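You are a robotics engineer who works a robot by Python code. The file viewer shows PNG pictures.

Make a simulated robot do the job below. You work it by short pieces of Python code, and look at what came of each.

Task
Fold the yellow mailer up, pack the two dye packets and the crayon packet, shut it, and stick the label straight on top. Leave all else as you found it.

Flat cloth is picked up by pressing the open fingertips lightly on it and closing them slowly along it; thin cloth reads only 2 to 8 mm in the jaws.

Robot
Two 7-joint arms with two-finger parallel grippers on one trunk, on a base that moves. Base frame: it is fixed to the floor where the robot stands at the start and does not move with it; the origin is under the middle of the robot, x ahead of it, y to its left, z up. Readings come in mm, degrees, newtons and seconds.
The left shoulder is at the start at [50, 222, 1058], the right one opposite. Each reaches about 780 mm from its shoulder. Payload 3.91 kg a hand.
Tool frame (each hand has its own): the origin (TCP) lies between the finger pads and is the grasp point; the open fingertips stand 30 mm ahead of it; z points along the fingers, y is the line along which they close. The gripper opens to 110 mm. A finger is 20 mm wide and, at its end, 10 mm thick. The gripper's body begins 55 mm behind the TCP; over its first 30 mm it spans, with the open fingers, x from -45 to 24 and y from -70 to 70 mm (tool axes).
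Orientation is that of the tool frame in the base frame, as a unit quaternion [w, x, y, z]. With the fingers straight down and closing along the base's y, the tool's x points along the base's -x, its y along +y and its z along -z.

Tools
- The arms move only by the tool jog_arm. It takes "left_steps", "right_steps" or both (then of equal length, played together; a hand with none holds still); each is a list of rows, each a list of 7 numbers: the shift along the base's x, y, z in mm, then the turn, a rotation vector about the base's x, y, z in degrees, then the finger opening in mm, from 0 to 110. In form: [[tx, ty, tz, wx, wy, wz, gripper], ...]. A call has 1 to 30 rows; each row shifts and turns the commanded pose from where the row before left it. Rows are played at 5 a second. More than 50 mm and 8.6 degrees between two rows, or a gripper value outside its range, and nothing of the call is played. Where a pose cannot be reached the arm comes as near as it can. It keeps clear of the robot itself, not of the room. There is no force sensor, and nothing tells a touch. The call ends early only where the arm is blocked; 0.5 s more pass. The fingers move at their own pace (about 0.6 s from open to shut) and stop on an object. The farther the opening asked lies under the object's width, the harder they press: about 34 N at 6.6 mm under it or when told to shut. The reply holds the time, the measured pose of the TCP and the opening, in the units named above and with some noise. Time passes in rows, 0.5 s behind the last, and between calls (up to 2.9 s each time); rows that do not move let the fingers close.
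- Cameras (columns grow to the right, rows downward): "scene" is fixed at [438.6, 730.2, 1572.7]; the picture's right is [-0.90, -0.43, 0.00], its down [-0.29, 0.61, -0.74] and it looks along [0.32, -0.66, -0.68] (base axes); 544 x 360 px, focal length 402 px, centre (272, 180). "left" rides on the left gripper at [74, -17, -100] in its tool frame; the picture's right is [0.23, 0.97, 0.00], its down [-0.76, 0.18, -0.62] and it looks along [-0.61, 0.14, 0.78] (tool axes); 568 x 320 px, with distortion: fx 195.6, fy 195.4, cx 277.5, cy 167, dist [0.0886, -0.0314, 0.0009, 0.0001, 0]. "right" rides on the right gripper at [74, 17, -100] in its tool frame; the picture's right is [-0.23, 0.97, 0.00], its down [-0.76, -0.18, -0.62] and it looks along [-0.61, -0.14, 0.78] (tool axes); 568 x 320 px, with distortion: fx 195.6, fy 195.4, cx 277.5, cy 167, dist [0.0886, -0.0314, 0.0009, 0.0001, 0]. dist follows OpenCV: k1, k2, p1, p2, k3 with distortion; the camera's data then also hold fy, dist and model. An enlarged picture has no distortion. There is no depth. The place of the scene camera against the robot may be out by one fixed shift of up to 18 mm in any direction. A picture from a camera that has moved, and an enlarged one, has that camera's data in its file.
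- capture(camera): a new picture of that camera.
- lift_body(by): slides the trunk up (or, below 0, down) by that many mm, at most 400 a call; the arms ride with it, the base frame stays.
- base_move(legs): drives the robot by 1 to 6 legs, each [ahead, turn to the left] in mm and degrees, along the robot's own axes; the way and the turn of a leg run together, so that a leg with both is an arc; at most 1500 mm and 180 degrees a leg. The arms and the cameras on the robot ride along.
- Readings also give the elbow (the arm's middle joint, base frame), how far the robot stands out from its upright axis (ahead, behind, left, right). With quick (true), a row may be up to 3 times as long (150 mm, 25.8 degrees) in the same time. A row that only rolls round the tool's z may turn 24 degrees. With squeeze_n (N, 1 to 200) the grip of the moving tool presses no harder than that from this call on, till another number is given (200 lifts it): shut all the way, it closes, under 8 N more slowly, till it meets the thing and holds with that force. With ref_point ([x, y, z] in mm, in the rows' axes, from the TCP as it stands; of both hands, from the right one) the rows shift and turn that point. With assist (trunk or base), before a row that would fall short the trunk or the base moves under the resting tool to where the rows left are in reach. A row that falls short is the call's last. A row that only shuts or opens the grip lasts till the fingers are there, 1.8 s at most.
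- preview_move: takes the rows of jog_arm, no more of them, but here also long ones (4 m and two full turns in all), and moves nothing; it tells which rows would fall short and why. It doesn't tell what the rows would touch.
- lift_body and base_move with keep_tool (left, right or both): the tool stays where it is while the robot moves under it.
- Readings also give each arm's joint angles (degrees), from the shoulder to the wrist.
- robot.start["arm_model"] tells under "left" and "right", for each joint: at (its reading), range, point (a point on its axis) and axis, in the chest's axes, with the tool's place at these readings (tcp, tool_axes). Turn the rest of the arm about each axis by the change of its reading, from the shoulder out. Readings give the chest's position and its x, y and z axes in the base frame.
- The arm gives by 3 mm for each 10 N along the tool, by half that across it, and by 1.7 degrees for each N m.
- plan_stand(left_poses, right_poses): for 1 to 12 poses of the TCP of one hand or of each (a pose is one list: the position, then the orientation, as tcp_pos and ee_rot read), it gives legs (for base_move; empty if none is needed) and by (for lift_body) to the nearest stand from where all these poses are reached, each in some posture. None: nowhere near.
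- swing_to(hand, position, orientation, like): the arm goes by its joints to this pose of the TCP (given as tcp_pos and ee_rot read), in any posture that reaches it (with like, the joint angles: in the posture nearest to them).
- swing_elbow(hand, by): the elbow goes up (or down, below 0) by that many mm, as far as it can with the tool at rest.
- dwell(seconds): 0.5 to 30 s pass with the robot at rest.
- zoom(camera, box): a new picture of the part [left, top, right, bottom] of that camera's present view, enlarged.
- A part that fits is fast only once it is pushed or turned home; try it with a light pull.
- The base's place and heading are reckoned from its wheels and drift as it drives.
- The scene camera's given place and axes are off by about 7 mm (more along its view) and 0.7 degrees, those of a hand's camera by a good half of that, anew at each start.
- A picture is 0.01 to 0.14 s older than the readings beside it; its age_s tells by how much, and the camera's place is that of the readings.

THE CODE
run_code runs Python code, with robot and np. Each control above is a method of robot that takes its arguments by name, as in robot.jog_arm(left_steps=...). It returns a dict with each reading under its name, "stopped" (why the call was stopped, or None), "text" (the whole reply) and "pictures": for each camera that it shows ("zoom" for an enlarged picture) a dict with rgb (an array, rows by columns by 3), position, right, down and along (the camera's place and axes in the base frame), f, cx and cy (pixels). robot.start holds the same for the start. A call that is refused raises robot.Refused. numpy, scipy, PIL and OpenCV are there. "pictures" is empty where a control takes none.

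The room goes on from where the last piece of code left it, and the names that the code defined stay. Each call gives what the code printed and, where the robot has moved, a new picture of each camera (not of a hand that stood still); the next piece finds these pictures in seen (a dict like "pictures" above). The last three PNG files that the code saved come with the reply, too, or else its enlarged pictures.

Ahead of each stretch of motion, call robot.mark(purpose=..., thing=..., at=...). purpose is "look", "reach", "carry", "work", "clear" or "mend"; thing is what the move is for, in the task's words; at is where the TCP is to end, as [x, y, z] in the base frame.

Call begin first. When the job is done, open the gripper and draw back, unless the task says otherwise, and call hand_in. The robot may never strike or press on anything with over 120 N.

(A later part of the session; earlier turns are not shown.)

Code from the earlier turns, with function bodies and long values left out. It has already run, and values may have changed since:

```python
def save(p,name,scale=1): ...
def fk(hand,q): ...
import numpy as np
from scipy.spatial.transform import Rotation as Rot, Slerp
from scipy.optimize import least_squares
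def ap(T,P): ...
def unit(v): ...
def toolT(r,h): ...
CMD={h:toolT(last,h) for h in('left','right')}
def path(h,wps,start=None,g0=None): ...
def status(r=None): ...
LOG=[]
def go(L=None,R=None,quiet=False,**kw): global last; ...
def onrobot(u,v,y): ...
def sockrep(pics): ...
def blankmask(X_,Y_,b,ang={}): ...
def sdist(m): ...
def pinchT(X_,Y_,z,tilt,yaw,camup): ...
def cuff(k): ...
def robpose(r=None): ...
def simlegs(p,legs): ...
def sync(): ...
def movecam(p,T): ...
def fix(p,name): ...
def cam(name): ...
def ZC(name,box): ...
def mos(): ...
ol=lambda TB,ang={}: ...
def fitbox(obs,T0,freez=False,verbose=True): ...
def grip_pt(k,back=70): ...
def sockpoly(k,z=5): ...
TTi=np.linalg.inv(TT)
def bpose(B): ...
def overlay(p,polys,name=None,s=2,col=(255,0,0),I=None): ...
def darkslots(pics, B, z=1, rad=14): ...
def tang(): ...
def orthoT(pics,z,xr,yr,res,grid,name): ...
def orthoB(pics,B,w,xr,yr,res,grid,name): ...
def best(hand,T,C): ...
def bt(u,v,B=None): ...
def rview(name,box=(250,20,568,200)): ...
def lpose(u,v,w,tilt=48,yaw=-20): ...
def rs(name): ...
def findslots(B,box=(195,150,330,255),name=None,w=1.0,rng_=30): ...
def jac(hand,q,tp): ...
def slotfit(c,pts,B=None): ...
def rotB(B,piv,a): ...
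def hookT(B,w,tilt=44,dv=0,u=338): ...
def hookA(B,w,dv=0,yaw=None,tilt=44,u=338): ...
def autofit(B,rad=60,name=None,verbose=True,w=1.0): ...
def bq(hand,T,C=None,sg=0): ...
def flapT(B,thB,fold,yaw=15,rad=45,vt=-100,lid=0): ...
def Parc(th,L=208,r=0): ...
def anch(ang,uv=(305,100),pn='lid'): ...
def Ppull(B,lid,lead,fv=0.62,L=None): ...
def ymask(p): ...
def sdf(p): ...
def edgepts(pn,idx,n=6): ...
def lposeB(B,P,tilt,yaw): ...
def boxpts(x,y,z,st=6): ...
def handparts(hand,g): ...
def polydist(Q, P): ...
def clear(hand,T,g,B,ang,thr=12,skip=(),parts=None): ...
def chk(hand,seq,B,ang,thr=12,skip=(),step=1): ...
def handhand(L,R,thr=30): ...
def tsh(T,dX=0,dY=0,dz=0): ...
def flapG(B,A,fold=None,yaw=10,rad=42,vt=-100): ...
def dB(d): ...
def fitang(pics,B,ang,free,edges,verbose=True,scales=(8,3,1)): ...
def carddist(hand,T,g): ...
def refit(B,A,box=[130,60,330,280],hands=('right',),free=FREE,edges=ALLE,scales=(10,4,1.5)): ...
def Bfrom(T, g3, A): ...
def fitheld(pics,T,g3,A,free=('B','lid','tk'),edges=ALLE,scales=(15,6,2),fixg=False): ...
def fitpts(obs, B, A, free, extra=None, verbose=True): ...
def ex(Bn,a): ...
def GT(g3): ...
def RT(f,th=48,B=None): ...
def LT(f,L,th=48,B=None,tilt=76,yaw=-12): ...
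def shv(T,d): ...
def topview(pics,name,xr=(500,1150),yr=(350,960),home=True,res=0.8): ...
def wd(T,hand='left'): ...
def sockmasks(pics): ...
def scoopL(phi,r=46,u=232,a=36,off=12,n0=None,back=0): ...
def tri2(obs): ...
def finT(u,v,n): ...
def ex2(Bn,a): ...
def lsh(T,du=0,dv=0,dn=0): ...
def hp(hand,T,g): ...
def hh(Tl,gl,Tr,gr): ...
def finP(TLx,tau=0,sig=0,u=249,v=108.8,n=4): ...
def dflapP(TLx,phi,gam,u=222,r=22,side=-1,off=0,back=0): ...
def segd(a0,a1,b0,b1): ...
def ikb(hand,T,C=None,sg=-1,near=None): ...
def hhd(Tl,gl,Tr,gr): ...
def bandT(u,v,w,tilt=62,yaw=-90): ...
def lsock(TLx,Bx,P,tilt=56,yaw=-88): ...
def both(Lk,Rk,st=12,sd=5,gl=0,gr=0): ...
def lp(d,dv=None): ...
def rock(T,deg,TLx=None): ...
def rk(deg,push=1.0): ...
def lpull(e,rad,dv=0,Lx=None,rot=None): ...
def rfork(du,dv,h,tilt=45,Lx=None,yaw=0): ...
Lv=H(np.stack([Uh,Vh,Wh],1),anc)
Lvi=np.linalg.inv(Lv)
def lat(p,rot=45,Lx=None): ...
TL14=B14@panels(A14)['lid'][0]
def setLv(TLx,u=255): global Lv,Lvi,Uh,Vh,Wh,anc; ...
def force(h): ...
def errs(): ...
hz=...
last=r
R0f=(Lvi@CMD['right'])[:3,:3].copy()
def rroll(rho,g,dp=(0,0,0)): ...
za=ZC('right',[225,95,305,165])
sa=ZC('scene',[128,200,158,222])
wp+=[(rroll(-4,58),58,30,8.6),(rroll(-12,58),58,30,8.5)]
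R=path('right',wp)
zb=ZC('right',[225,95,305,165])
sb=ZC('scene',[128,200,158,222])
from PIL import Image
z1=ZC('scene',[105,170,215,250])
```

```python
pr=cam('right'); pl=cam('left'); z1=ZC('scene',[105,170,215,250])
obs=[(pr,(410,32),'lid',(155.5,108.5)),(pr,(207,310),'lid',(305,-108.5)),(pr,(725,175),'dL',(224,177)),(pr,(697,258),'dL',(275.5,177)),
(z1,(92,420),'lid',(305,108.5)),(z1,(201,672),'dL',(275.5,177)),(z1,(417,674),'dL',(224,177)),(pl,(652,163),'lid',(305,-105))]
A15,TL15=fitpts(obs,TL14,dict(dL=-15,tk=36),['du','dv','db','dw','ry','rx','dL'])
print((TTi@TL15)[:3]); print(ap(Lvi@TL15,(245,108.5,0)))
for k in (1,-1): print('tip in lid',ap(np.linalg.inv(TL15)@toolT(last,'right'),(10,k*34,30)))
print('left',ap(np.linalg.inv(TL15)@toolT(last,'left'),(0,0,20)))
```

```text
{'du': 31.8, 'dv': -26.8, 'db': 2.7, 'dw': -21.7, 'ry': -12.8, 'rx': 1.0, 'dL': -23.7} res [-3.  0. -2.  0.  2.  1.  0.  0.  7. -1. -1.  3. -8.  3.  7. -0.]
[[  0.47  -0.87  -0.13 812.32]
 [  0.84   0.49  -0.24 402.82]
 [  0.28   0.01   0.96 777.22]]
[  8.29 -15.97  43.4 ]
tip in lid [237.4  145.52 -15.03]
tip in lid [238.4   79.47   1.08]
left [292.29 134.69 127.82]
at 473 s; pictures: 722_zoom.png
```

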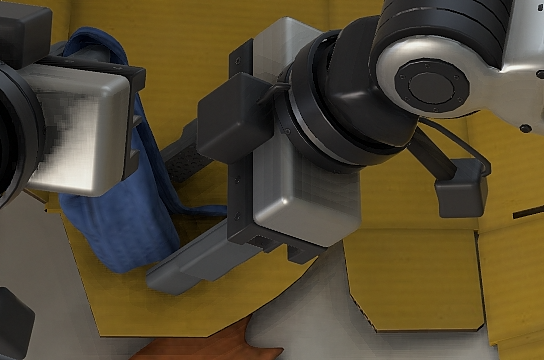

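```python
def wig(n,lo=-19,hi=6,g=58,end=-12):
    wp=[]
    for k in range(n): wp+=[(rroll(hi,g),g,30,8.5),(rroll(lo,g),g,30,8.5)]
    wp+=[(rroll(end,g),g,30,8.5)]
    return path('right',wp)
robot.mark(purpose='mend',thing='blue sock caught in the mailer',at=[float(x) for x in CMD['right'][:3,3]])
ims=[zb['rgb']];ims2=[sb['rgb']]
for j in range(2):
    R=wig(5)
    r=go(None,R,quiet=True); e=errs(); print(e,last['right_gripper_width'],last['left_gripper_width'])
    ims.append(ZC('right',[225,95,305,165])['rgb']); ims2.append(ZC('scene',[128,200,158,222])['rgb'])
    if e['right'][2]<10: break
Image.fromarray(np.concatenate(ims,1)).save('a.png')
Image.fromarray(np.concatenate(ims2,1)).save('b.png')
save(cam('right'),'r.png',2)
```

```text
>> right joints allow a turn about the tool's z of: [30.0, -260.0]
>> right joints allow a turn about the tool's z of: [50.0, -270.0]
{'left': array([-2.7, -1.2, -9.4]), 'right': array([ 4.9,  2.5, 19.7])} 58.8 3.2
>> right joints allow a turn about the tool's z of: [30.0, -260.0]
>> right joints allow a turn about the tool's z of: [50.0, -270.0]
{'left': array([-3.7, -0.8, -9.7]), 'right': array([ 4.9,  3. , 18.9])} 58.9 3.2
at 488 s; pictures: scene, a.png, b.png, r.png
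```

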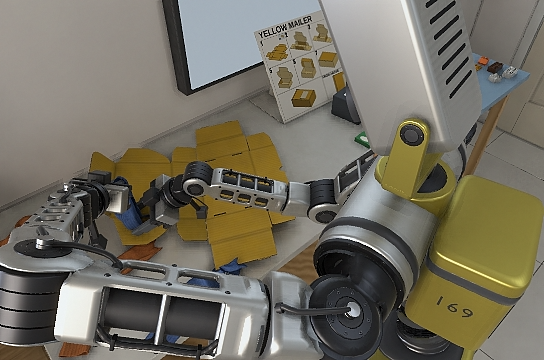

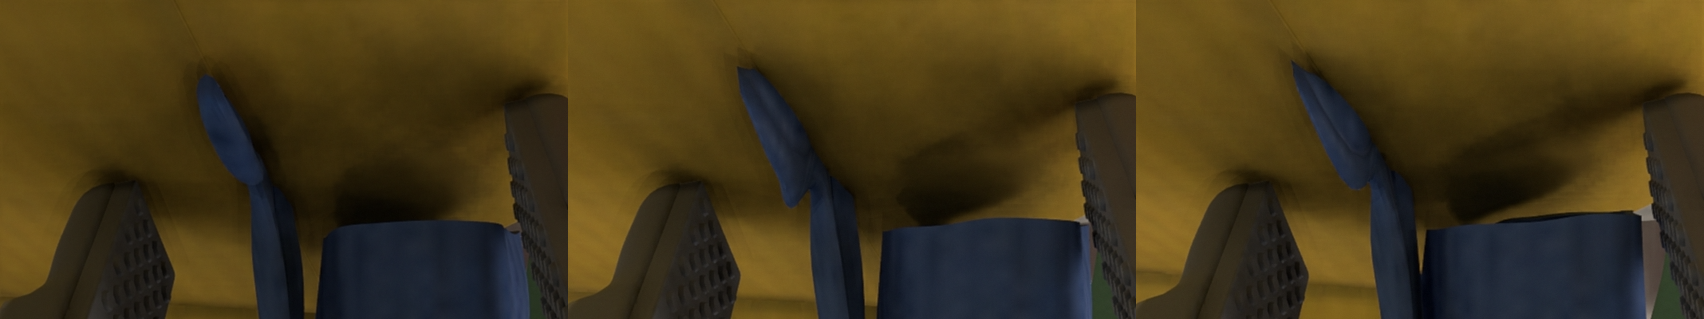

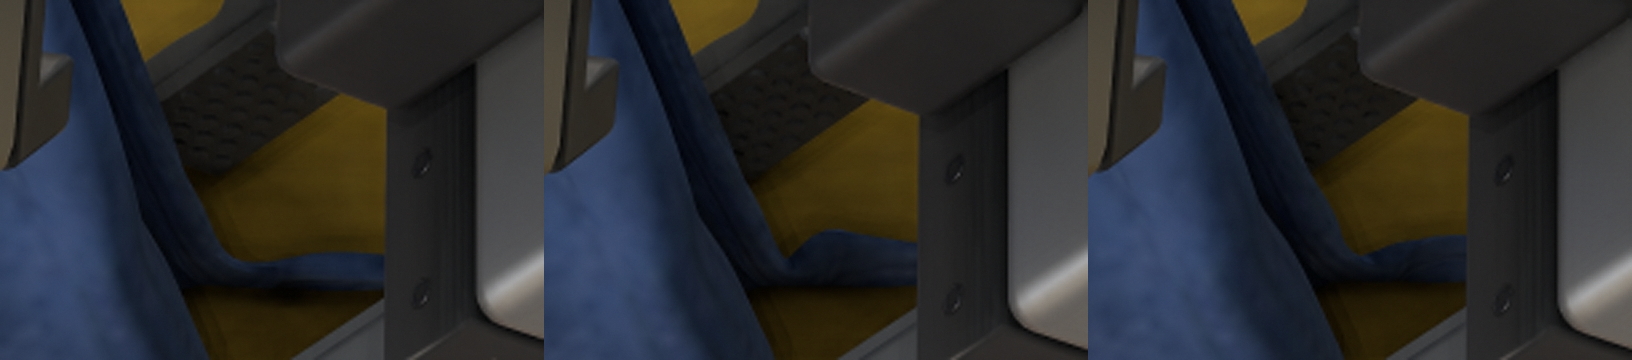

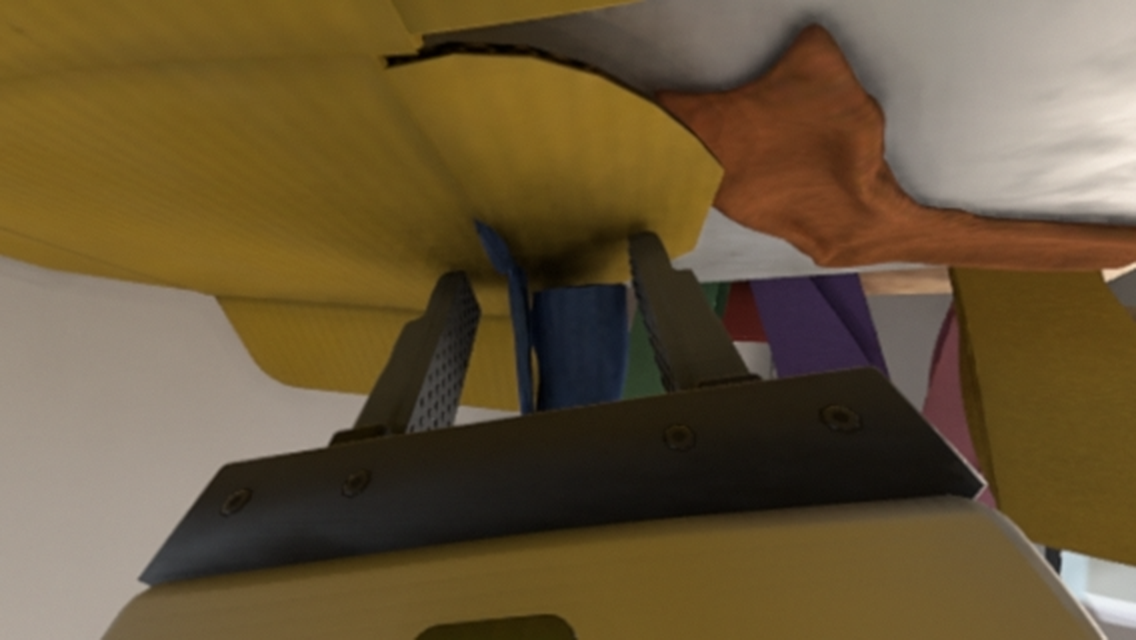

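```python
for r_ in LOG[-14:]:
    T=Lvi@toolT(r_,'right'); Tl_=Lvi@toolT(r_,'left')
    rv=np.degrees(Rot.from_matrix(T[:3,:3]@R0f.T).as_rotvec())
    print(r_['t'],r_['right_gripper_width'],T[:3,3].round(1),rv.round(2),ap(Tl_,(0,0,20)).round(1))
print(np.degrees(Rot.from_matrix((Lvi@CMD['right'])[:3,:3]@R0f.T).as_rotvec()))
print(last['text'])
```

```text
443.5 40.4 [-14.1   1.4  60.4] [-0.52 -0.94 -0.33] [ 21.4   9.4 155.5]
444.3 40.4 [-13.8   1.1  61.4] [-0.55 -1.04 -0.34] [ 21.3   8.3 159.2]
445.0 40.4 [-15.2   0.3  61.9] [-0.62 -1.4  -0.45] [ 20.8  10.3 164.6]
445.6 40.4 [-14.   -0.1  64.4] [-0.72 -1.42 -0.22] [ 21.2   8.8 168.3]
450.4 40.4 [-12.2   0.1  66. ] [-0.89 -1.74 -0.37] [ 18.1   9.6 172.9]
451.1 40.4 [-13.7   0.7  66.9] [-1.15 -1.88 -0.48] [ 18.7  10.  176.1]
451.6 40.4 [-12.6   0.8  69.5] [-1.23 -2.12 -0.48] [ 17.7  10.8 179.6]
456.6 88.2 [-13.3   3.   67.8] [-2.17 -2.41 -0.29] [ 17.6   9.6 180.1]
464.3 58.0 [-12.1  -6.   60.5] [-12.69  -2.52  -0.07] [ 16.2   8.3 178.9]
473.0 58.0 [-12.6  -6.   61.5] [-12.95  -2.33   0.06] [ 17.2   9.6 179.5]
479.4 58.0 [-11.1  -4.1  57.7] [-19.66  -2.69   0.06] [ 17.2   9.  179.4]
480.1 58.8 [-10.7  -6.4  62.1] [-12.95  -2.33   0.06] [ 17.4   9.  179.3]
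487.0 58.0 [-13.2  -4.5  54.6] [-19.73  -2.67  -0.08] [ 16.4   9.5 178.5]
487.7 58.9 [-10.7  -5.9  61.3] [-13.23  -2.46  -0.3 ] [ 16.4   9.4 179. ]
[-12.   0.   0.]
t: 487.7
left_tcp_pos: [1007.4, 337.2, 991.0]
left_ee_rot: [0.428, 0.515, 0.709, -0.22]
left_gripper_width: 3.2
left_joint angles: [111.1, 34.5, -136.0, 85.9, 10.7, 15.7, 83.7]
left_elbow: [743.7, 644.2, 1233.6]
right_tcp_pos: [1001.8, 294.0, 862.6]
right_ee_rot: [0.421, -0.316, 0.85, 0.022]
right_gripper_width: 58.9
right_joint angles: [33.1, -10.4, -28.9, 73.2, 6.4, -57.0, -15.5]
right_elbow: [611.5, 117.5, 918.6]
right joints allow a turn about the tool's z of: [50.0, -270.0]
trunk travel left (down, up): [-397.0, 86.0]
robot x, y, heading: [404.3, 305.1, -6.8]
stands out: [638.0, 293.0, 454.0, 293.0]
chest position: [407.5, 301.2, 1155.9]
chest axes: [[0.993, -0.1178, 0.0], [0.1178, 0.993, -0.0001], [0.0, 0.0001, 1.0]]
at 488 s; pictures: none, as the robot has not moved
```

```python
save(ZC('right',[320,0,568,150]),'a.png',2)
save(ZC('left',[370,0,530,40]),'b.png',2)
save(ZC('scene',[0,190,110,262]),'c.png',2)
```

```text
at 488 s; pictures: a.png, b.png, c.png
```

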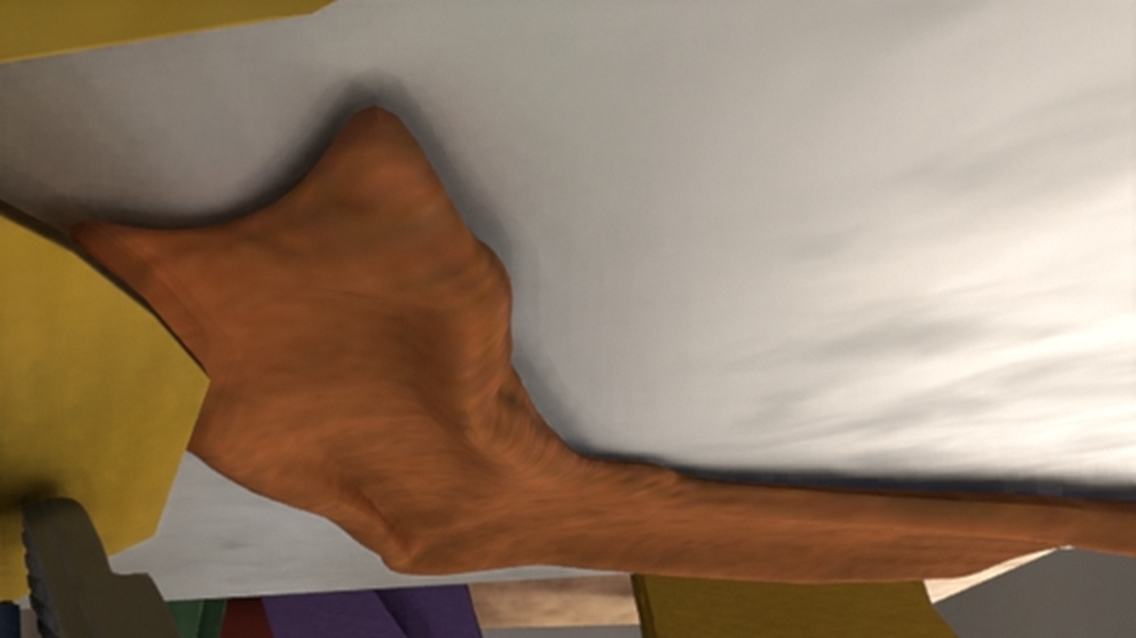

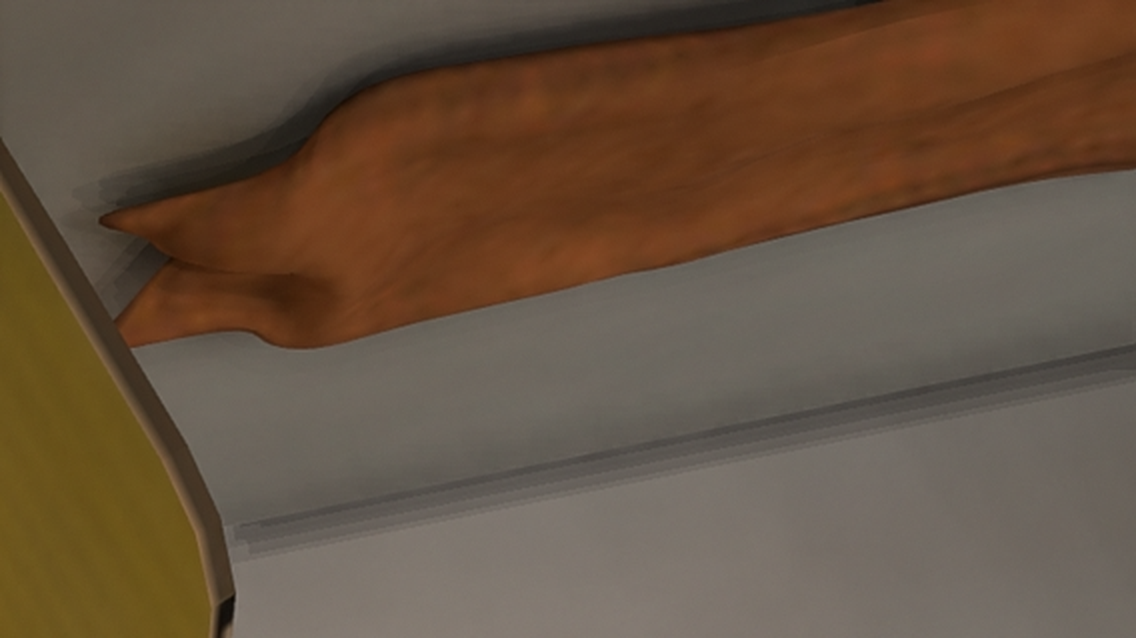

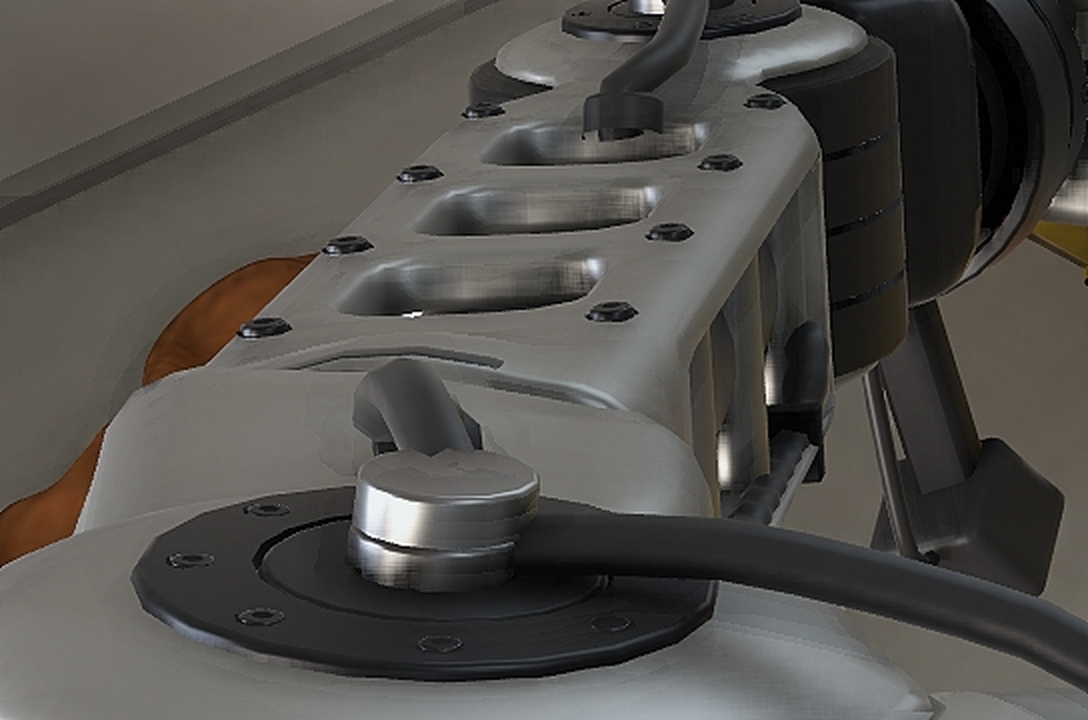

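```python
def jac(r_,h,pt=(0,0,0)):
    p,Rm,pts,ax=fk(h,r_[h+'_joint angles']); Rc=np.array(r_['chest axes']).T
    P=p+Rm@np.array(pt,float)
    Jv=np.stack([np.cross(ax[i],P-pts[i]) for i in range(7)],1); Jw=ax.T
    return Rc@Jv/1000,Rc@Jw
byt={r_['t']:r_ for r_ in LOG}
Lr=Lv[:3,:3]
cases=[ # log,hand,load point,dir(Lv),err mm (Lv), rot deg (Lv), group
(byt[451.6],'right',(10,0,30),(0.1,0,1),(3.0,-0.2,19.4),(-1.23,-2.12,-0.48),0,1.12),
(byt[456.6],'right',(10,-49,30),(0.1,0.1,1),(2.3,2,17.7),(-2.17,-2.41,-0.29),1,1.15),
(byt[451.6],'left',(0,0,20),(-0.1,0,-1),(-2.4,0.5,-9.1),None,0,1),
(byt[456.6],'left',(0,0,20),(-0.1,-0.15,-1),(-2.6,-0.5,-8.6),None,1,1),
(byt[464.3],'left',(0,0,20),(-0.1,-0.15,-1),(-3.9,-1.8,-9.8),Lr.T@np.array([0.97,0.01,-0.06]),2,1),
(byt[427.9],'left',(0,0,20),(-0.95,0,-0.3),Lr.T@np.array([-7.46,-4.26,-2.6]),Lr.T@np.array([0,0.23,-1.11]),3,1),
]
def comp(r_,h,c):
    Jv,Jw=jac(r_,h); J=np.vstack([Jv,Jw]); return J@np.diag(c)@J.T
def f(x):
    c=np.exp(x[:7]); F=x[7:11]; o=[]
    for r_,h,pt,d,e,ro,g,k in cases:
        Jp,_=jac(r_,h,pt); Jv,Jw=jac(r_,h); dq=c*(Jp.T@(Lr@unit(np.array(d,float))*F[g]*k))
        o+=list((Lr.T@Jv@dq*1000-np.array(e))/1.2)
        if ro is not None: o+=list((np.degrees(Lr.T@Jw@dq)-np.array(ro))/0.2)
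    o+=[(x[0]-x[1])/0.4,(x[2]-x[3])/0.4,(x[4]-x[5])/0.6,(x[5]-x[6])/1.0,(F[0]-50)/0.5]
    return o
s_=least_squares(f,list(np.log([5e-4]*4+[3e-3]*3))+[50]*4); c=np.exp(s_.x[:7]); print('K',1/c,'F',s_.x[7:],'rms',np.sqrt(np.mean(s_.fun**2))); print(s_.fun.round(1))
for r_ in (robot.start,LOG[5],LOG[28],LOG[66]):
  for h in('left','right'):
    C=comp(r_,h,c); print(h,'lin mm/10N',np.diag(C)[:3]*1e4,'rot deg/Nm',np.degrees(np.diag(C)[3:]))
```

```text
K [3750.73 6471.03 2059.34 1024.18 1132.73  803.34  170.73] F [50.   48.63 38.39 26.39] rms 2.0944163333168597
[ 1.8 -0.5 -2.3  3.1 -1.5  2.5  2.5 -1.9 -0.6  4.4 -0.1  4.4 -1.5  2.5 -0.2 -1.2  3.   0.1  0.6  3.5  2.6 -0.4  4.6 -1.4  1.  -1.1 -0.4  0.5  2.3
  0.8  1.4 -1.7 -0.6 -1.5  0. ]
left lin mm/10N [0.65 0.86 0.71] rot deg/Nm [0.06 0.11 0.39]
right lin mm/10N [0.99 0.59 0.79] rot deg/Nm [0.08 0.1  0.38]
left lin mm/10N [0.41 1.65 2.14] rot deg/Nm [0.24 0.11 0.22]
right lin mm/10N [0.73 2.1  1.11] rot deg/Nm [0.14 0.08 0.35]
left lin mm/10N [0.96 0.46 0.92] rot deg/Nm [0.11 0.36 0.09]
right lin mm/10N [1.3  0.93 0.8 ] rot deg/Nm [0.13 0.08 0.36]
left lin mm/10N [1.58 1.72 1.62] rot deg/Nm [0.1  0.28 0.19]
right lin mm/10N [0.67 1.08 1.54] rot deg/Nm [0.11 0.13 0.33]
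at 488 s; pictures: none, as the robot has not moved
```

```python
ts=[t for t in sorted(byt) if 438<t<457]
q0=np.array(byt[ts[0]]['right_joint angles'])
for t in ts: print(t,(np.array(byt[t]['right_joint angles'])-q0).round(1),byt[t]['chest position'],byt[t]['right_tcp_pos'])
for t,pt in((451.6,(10,0,30)),(456.6,(10,-49,30))):
    Jp,_=jac(byt[t],'right',pt); print('tau per 10N',Jp.T@np.array([0,0,10.]))
Jp,_=jac(byt[451.6],'left',(0,0,20)); print('left tau per 10N',Jp.T@np.array([0,0,-10.]))
print([k for k in robot.start.keys()])
print(robot.start['arm_model']['right'])
```

```text
438.3 [0. 0. 0. 0. 0. 0. 0.] [407.5, 301.1, 1155.9] [994.6, 296.9, 854.4]
440.8 [-0.1  0.  -0.1  0.5 -0.1 -0.2  0.1] [407.4, 301.1, 1155.9] [994.4, 297.1, 856.1]
441.6 [-0.1  0.  -0.1  0.7 -0.2 -0.2  0.2] [407.4, 301.1, 1155.9] [995.2, 297.3, 858.7]
442.4 [-0.1  0.  -0.1  0.9 -0.2 -0.2  0.2] [407.5, 301.1, 1155.9] [995.2, 298.2, 859.1]
443.0 [-0.1  0.  -0.1  0.8 -0.2 -0.1  0.2] [407.4, 301.1, 1155.8] [995.2, 298.4, 858.7]
443.5 [-0.1  0.  -0.1  1.  -0.2 -0.1  0.2] [407.3, 301.1, 1155.9] [994.8, 298.0, 861.7]
444.3 [-0.1  0.  -0.1  1.2 -0.3  0.   0.2] [407.4, 301.1, 1155.9] [995.2, 297.9, 862.7]
445.0 [-0.1  0.  -0.1  1.4 -0.3  0.   0.2] [407.4, 301.1, 1155.9] [994.5, 296.5, 863.2]
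445.6 [-0.1  0.  -0.1  1.6 -0.4  0.   0.2] [407.3, 301.1, 1155.9] [995.7, 296.8, 865.7]
450.4 [-0.1  0.  -0.2  1.9 -0.5  0.   0.3] [407.4, 301.1, 1155.9] [997.1, 298.1, 867.3]
451.1 [-0.1  0.1 -0.2  2.1 -0.6  0.   0.3] [407.4, 301.1, 1155.9] [995.5, 297.7, 868.2]
451.6 [-0.1  0.1 -0.2  2.3 -0.6  0.   0.3] [407.2, 301.1, 1155.9] [996.3, 298.4, 870.8]
456.6 [-0.5  0.  -0.8  2.7 -1.6  0.5  0.4] [407.3, 301.2, 1155.9] [994.5, 299.7, 869.1]
tau per 10N [ 5.46 -2.46  0.52  4.3   0.34  1.52 -0.  ]
tau per 10N [ 5.78 -2.19  0.24  4.45 -0.14  1.63 -0.37]
left tau per 10N [-5.5  -0.46 -4.13  1.45 -0.48  0.08  0.  ]
['stopped', 'text', 't', 'left_tcp_pos', 'left_ee_rot', 'left_gripper_width', 'left_joint angles', 'left_elbow', 'right_tcp_pos', 'right_ee_rot', 'right_gripper_width', 'right_joint angles', 'right_elbow', 'trunk travel left (down, up)', 'robot x, y, heading', 'stands out', 'chest position', 'chest axes', 'pictures', 'arm_model']
{'at': [-20.09, 131.08, 43.93, 118.22, -48.64, 85.59, -130.5], 'range': [[-66.0, 170.0], [-23.0, 147.0], [-147.0, 147.0], [2.0, 144.0], [-164.0, 164.0], [-115.0, 115.0], [-172.0, 172.0]], 'point': [[50.0, -157.8, 0.0], [50.0, -222.2, 0.0], [70.1, -289.5, 55.1], [134.3, -437.5, 188.5], [206.0, -376.6, 194.6], [332.8, -228.1, 179.5], [332.8, -228.1, 124.5]], 'axis': [[0.0, -1.0, 0.0], [-0.9392, 0.0, 0.3434], [0.2257, -0.7538, 0.6171], [-0.4651, 0.4733, 0.7482], [0.6475, 0.7581, -0.0771], [-0.7604, 0.6494, -0.0002], [0.0001, -0.0002, -1.0]], 'slides': [False, False, False, False, False, False, False], 'tcp': [332.9, -228.1, -10.5], 'tool_axes': [[-1.0, 0.0, -0.0001], [0.0, 1.0, -0.0002], [0.0001, -0.0002, -1.0]]}
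at 488 s; pictures: none, as the robot has not moved
```

```python
robot.mark(purpose='mend',thing='blue sock caught in the mailer',at=[float(x) for x in lat((20,2,hz+30),35)[:3,3]])
dz=0; prev=9
for k in range(7):
    hz+=5; dz-=2.5
    L=path('left',[(lat((18,max(2,10-3*(k+1)),hz),35),0,6,4)]); R=path('right',[(rroll(3,58,(0,0,dz)),58,6,6)])
    r=go(L,R,quiet=True)
    e=errs(); print(hz,dz,e,last['left_gripper_width'],last['right_gripper_width'])
    if -e['left'][2]>14 or e['right'][2]>31 or e['right'][2]<10 or r['stopped']: break
z1=ZC('scene',[105,170,215,250]); save(z1,'z1.png',2)
save(cam('right'),'r.png',2); save(cam('left'),'l.png',2)
```

```text
>> left joints allow a turn about the tool's z of: [310.0, -110.0]
>> right joints allow a turn about the tool's z of: [50.0, -300.0]
194 -2.5 {'left': array([-1.8,  0.1, -9.1]), 'right': array([ 3. ,  1.4, 19.3])} 3.2 58.8
>> left joints allow a turn about the tool's z of: [310.0, -110.0]
>> right joints allow a turn about the tool's z of: [50.0, -300.0]
199 -5.0 {'left': array([ -2.2,   0.6, -11.2]), 'right': array([ 3.9,  0. , 20.8])} 3.2 58.8
>> left joints allow a turn about the tool's z of: [310.0, -110.0]
>> right joints allow a turn about the tool's z of: [50.0, -300.0]
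204 -7.5 {'left': array([ -2.3,   2.5, -12.5]), 'right': array([ 4.8, -0.8, 23.5])} 3.2 58.7
>> left joints allow a turn about the tool's z of: [310.0, -100.0]
>> right joints allow a turn about the tool's z of: [50.0, -300.0]
209 -10.0 {'left': array([ -0.3,   1.2, -15.5]), 'right': array([ 4.9, -0.5, 26.8])} 3.2 59.2
at 492 s; pictures: scene, right, left, z1.png, r.png, l.png
```

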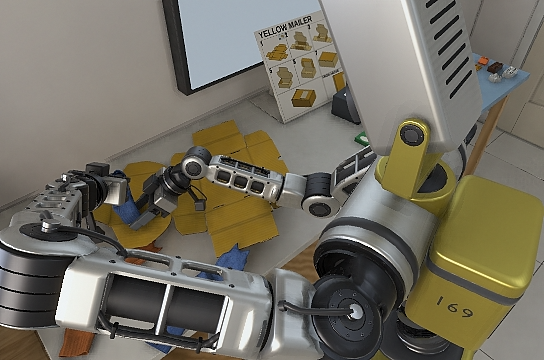

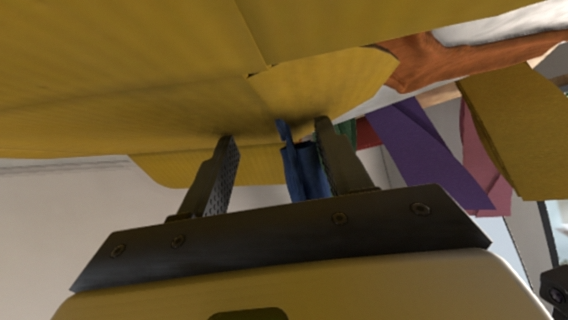

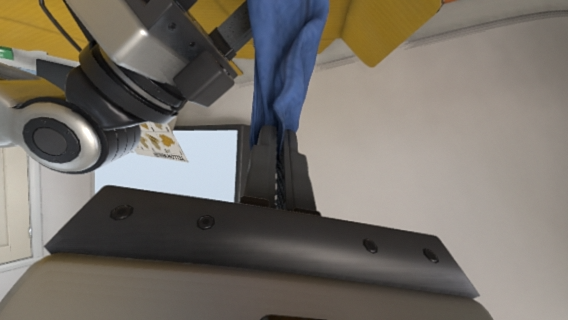

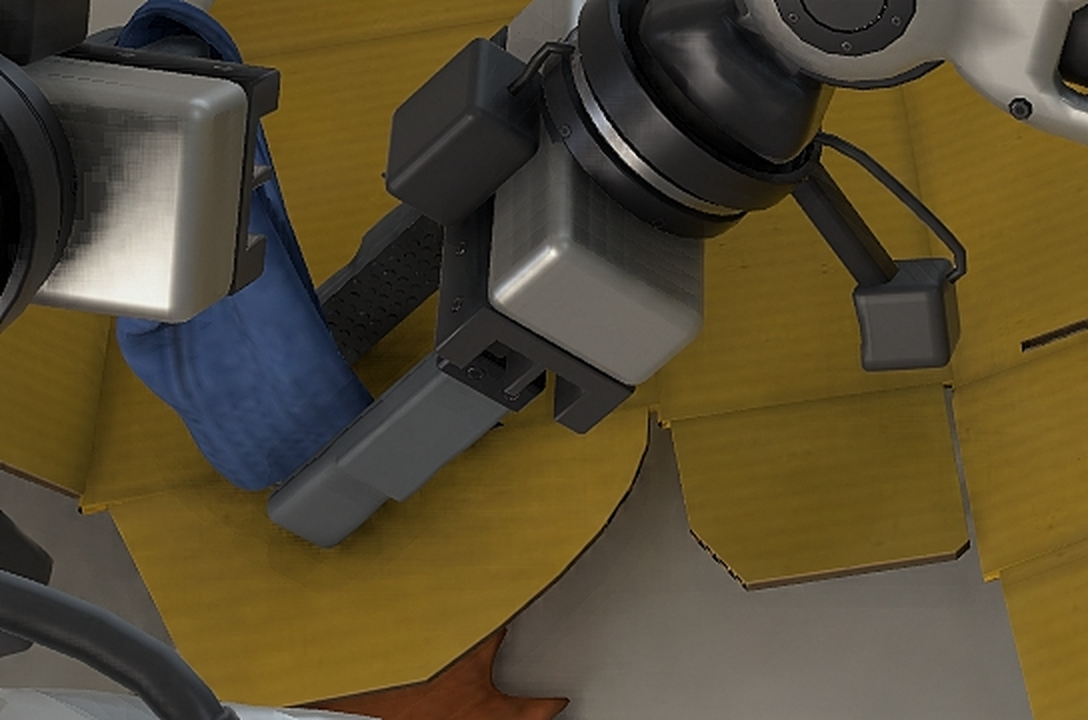

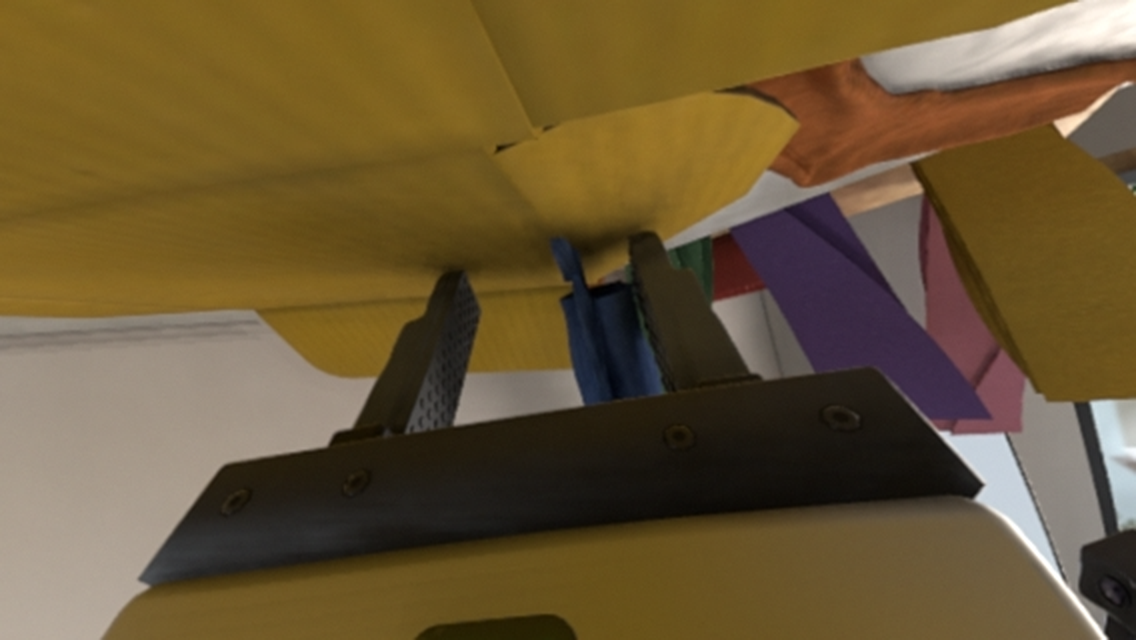

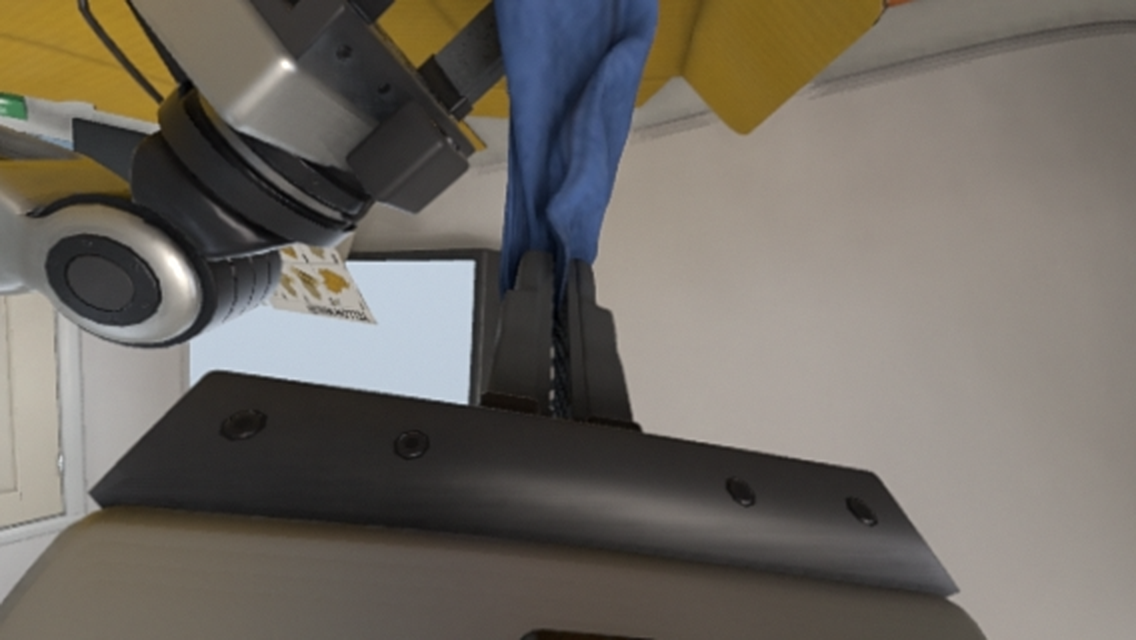

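```python
pr=cam('right'); pl=cam('left'); z1=ZC('scene',[105,170,215,250])
obs=[(pr,(495,151),'lid',(155.5,108.5)),(pr,(257,309),'lid',(305,-108.5)),(pr,(799,122),'dL',(224,177)),
(z1,(82,510),'lid',(305,108.5)),(z1,(651,411),'lid',(155.5,108.5)),(z1,(428,682),'dL',(224,177)),(pl,(683,75),'lid',(305,-105))]
A15,TL15=fitpts(obs,TL15,dict(dL=-5,tk=36),['du','dv','db','dw','ry','rx','dL'])
print((TTi@TL15)[:3]); print(ap(Lvi@TL15,(245,108.5,0)),ap(Lvi@TL15,(305,108.5,0)),ap(Lvi@TL15,(155,108.5,0)))
for k in (1,-1): print('tip in lid',ap(np.linalg.inv(TL15)@toolT(last,'right'),(10,k*34,30)))
print('left',ap(np.linalg.inv(TL15)@toolT(last,'left'),(0,0,20)))
zr=ZC('right',[240,90,340,190]); save(zr,'a.png',2)
overlay(zr,[ap(TL15,np.array([(u,104,1),(u,113,1)])) for u in range(180,300,10)],'a.png')
zs=ZC('scene',[128,200,168,228]); overlay(zs,[ap(TL15,np.array([(u,104,1),(u,113,1)])) for u in range(180,300,10)],'b.png')
```

```text
{'du': 13.8, 'dv': 6.9, 'db': 1.2, 'dw': 50.2, 'ry': 16.0, 'rx': 9.3, 'dL': -23.5} res [-0. -0. -2.  1.  1.  0. -0.  0. 10. -8. -7.  3.  8. -1.]
[[  0.45  -0.88   0.15 806.35]
 [  0.89   0.45  -0.08 405.5 ]
 [  0.     0.17   0.99 829.32]]
[11.54  0.17 45.85] [71.28  5.67 46.08] [-78.08  -8.08  45.52]
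tip in lid [240.67 127.33  -5.9 ]
tip in lid [234.51  60.08   2.06]
left [252.2  135.48 144.53]
at 497 s; pictures: a.png, b.png
```

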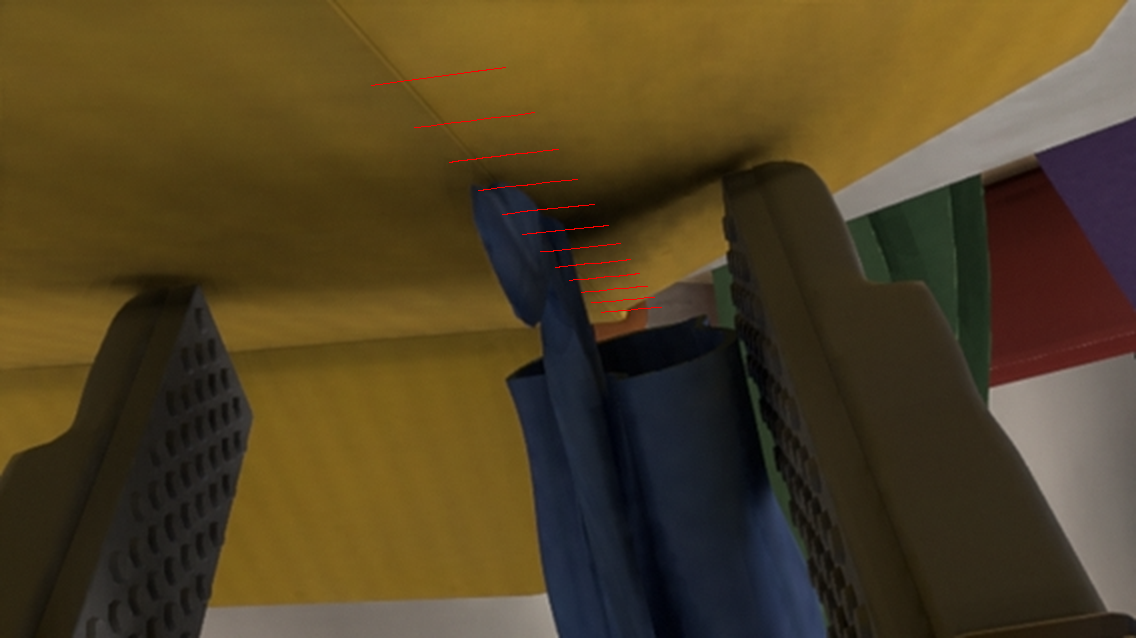

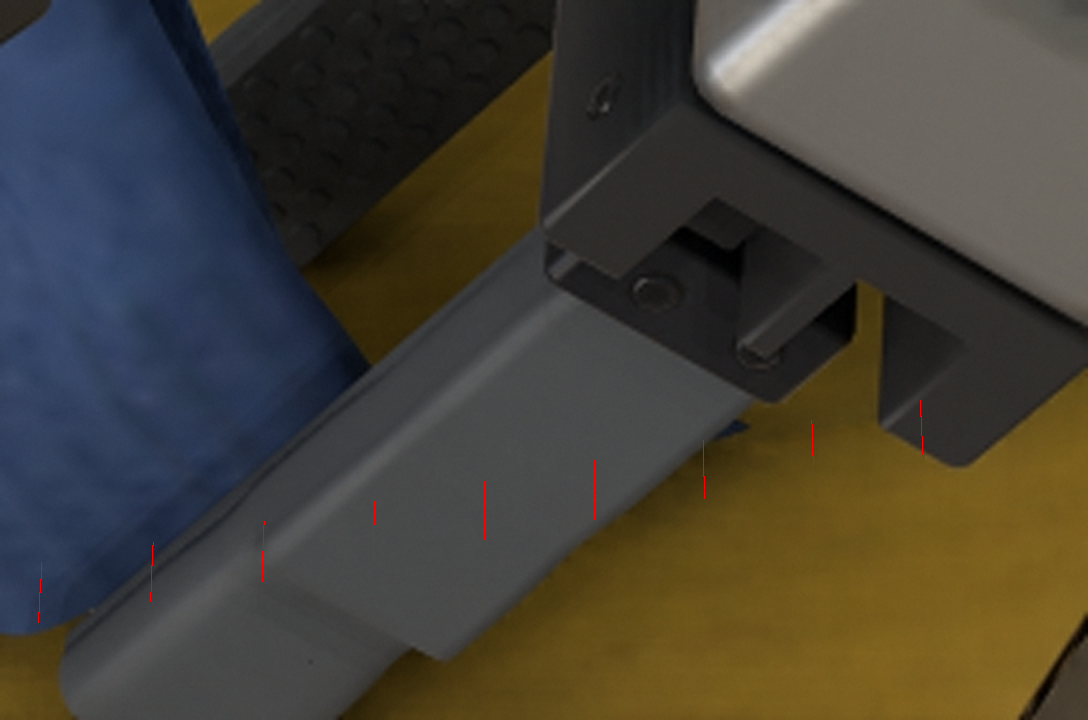

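```python
robot.mark(purpose='mend',thing='blue sock caught in the mailer',at=[float(x) for x in CMD['right'][:3,3]])
r=go(None,path('right',[(rroll(12,58,(0,0,dz)),58,30,5)]),quiet=True); print(errs()); pa=cam('right')
wp=[]
for k in range(5): wp+=[(rroll(-4,58,(0,0,dz)),58,30,8.5),(rroll(12,58,(0,0,dz)),58,30,8.5)]
if -errs()['left'][2]<17:
    r=go(None,path('right',wp),quiet=True); print(errs(),last['left_gripper_width'])
save(pa,'a.png',2); save(cam('right'),'r.png',2); z1=ZC('scene',[105,170,215,250]); save(z1,'z1.png',2)
```

```text
>> right joints allow a turn about the tool's z of: [60.0, -180.0]
{'left': array([ -4.1,   0.2, -12.7]), 'right': array([ 5.9, -3. , 25.3])}
>> right joints allow a turn about the tool's z of: [60.0, -180.0]
{'left': array([-4. ,  0.1, -8.1]), 'right': array([ 6.3,  2.8, 20.6])} 3.3
at 504 s; pictures: scene, right, left, a.png, r.png, z1.png
```

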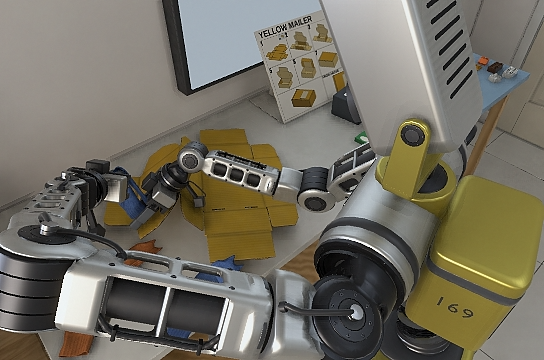

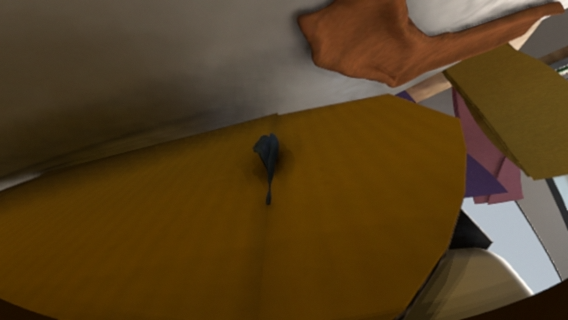

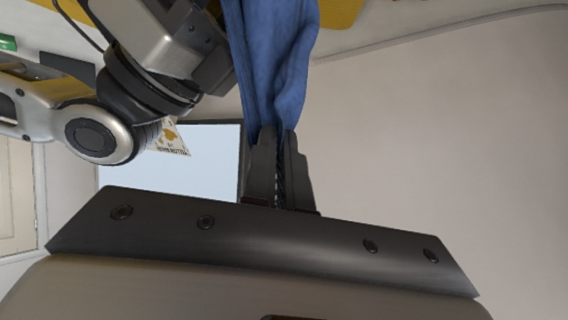

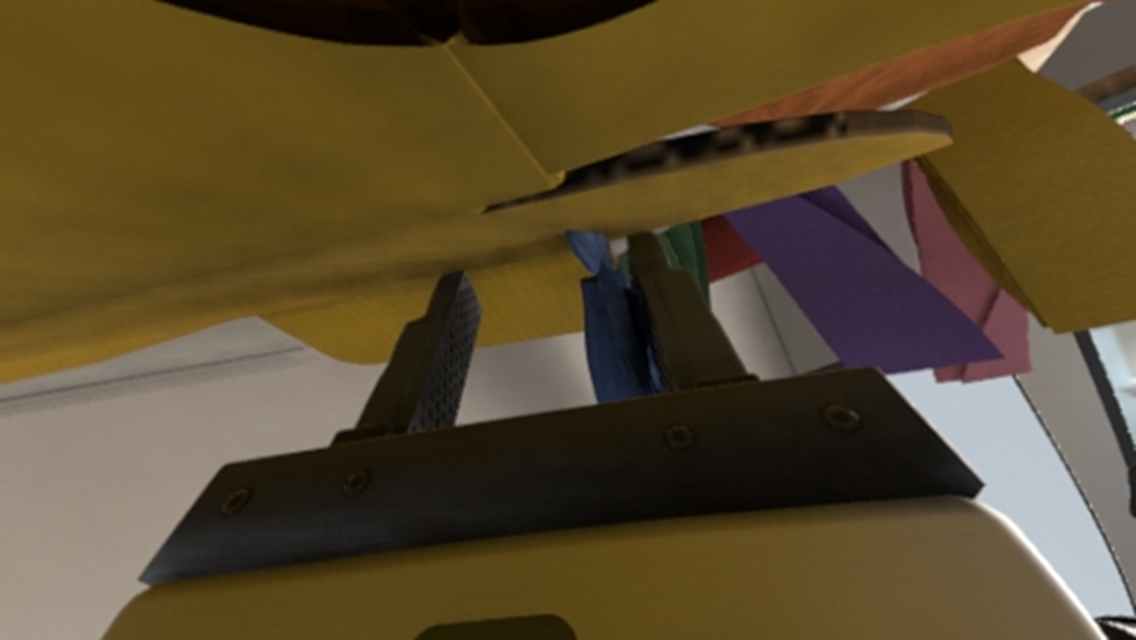

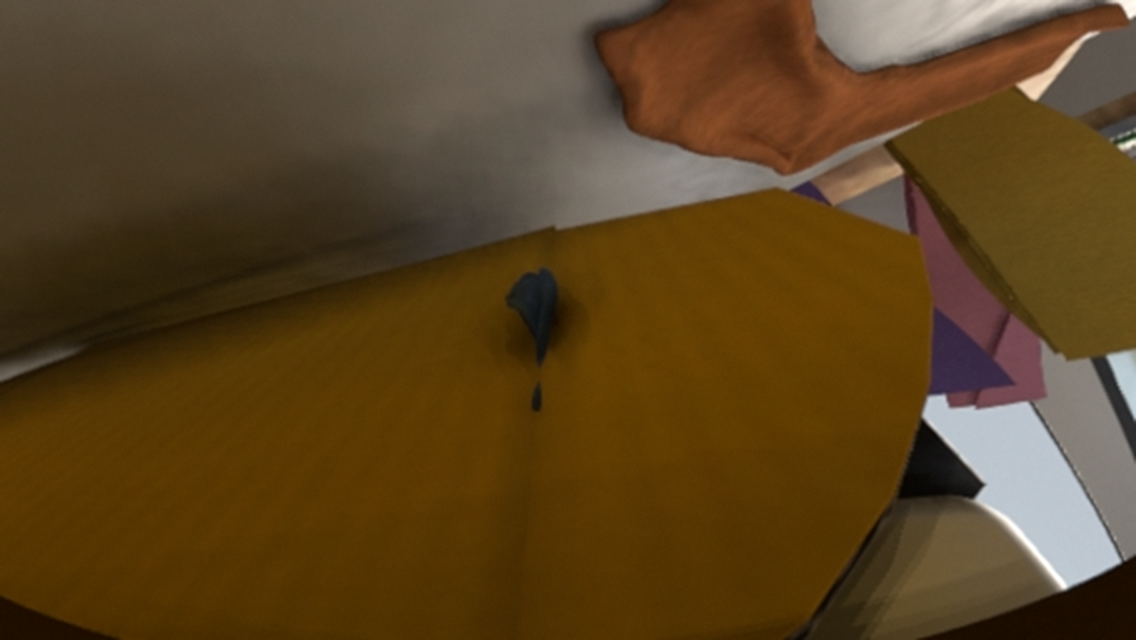

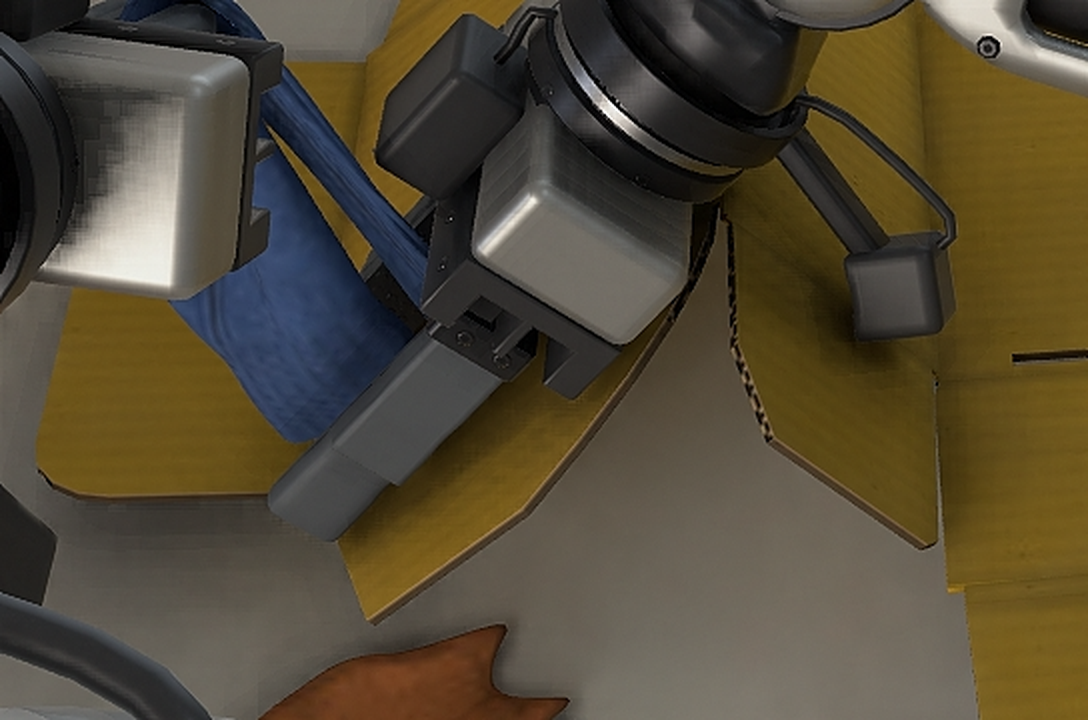

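```python
pr=cam('right'); pl=cam('left'); z1=ZC('scene',[105,170,215,250]); ps=cam('scene')
obs=[(pr,(555,227),'lid',(305,108.5)),(pr,(778,188),'dL',(275.5,177)),(pr,(920,238),'dL',(224,177)),
(z1,(373,622),'dL',(275.5,177)),(z1,(528,517),'dL',(224,177)),(z1,(721,212),'lid',(155.5,108.5)),(z1,(366,62),'lid',(305,-105))]
A15,TL15=fitpts(obs,TL15,dict(dL=-5,tk=36),['du','dv','db','dw','ry','rx','dL'])
print((TTi@TL15)[:3]); print((Lvi@TL15)[:3]); print(ap(Lvi@TL15,(245,108.5,0)),ap(Lvi@TL15,(305,108.5,0)),ap(Lvi@TL15,(155,108.5,0)))
for k in (1,-1): print('tip in lid',ap(np.linalg.inv(TL15)@toolT(last,'right'),(10,k*34,30)))
print('left',ap(np.linalg.inv(TL15)@toolT(last,'left'),(0,0,20)))
zr=ZC('right',[220,110,320,220]); save(zr,'b.png',2)
overlay(zr,[ap(TL15,np.array([(u,120,-1),(u,125 if u%50 else 132,-1)])) for u in range(180,300,10)],'a.png')
save(ps,'s.png',2)
```

```text
{'du': -10.5, 'dv': 16.6, 'db': -4.2, 'dw': 153.3, 'ry': 33.2, 'rx': -0.9, 'dL': -0.3} res [  4.  -0.   4.  -1.  -2.  -2.  -1.   2.  -4.  -2.   9. -13.   1.  -1.]
[[  0.36  -0.85   0.37 809.26]
 [  0.75   0.51   0.42 391.53]
 [ -0.55   0.13   0.83 983.25]]
[[   0.83   -0.03    0.56 -232.81]
 [   0.09    0.99   -0.09 -138.77]
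 [  -0.55    0.13    0.83  180.95]]
[-32.    -8.28  60.76] [17.88 -2.66 27.89] [-106.83  -16.7   110.05]
tip in lid [287.42 134.08   5.91]
tip in lid [287.47  66.2    1.96]
left [207.58 135.77 140.16]
at 504 s; pictures: b.png, a.png, s.png
```

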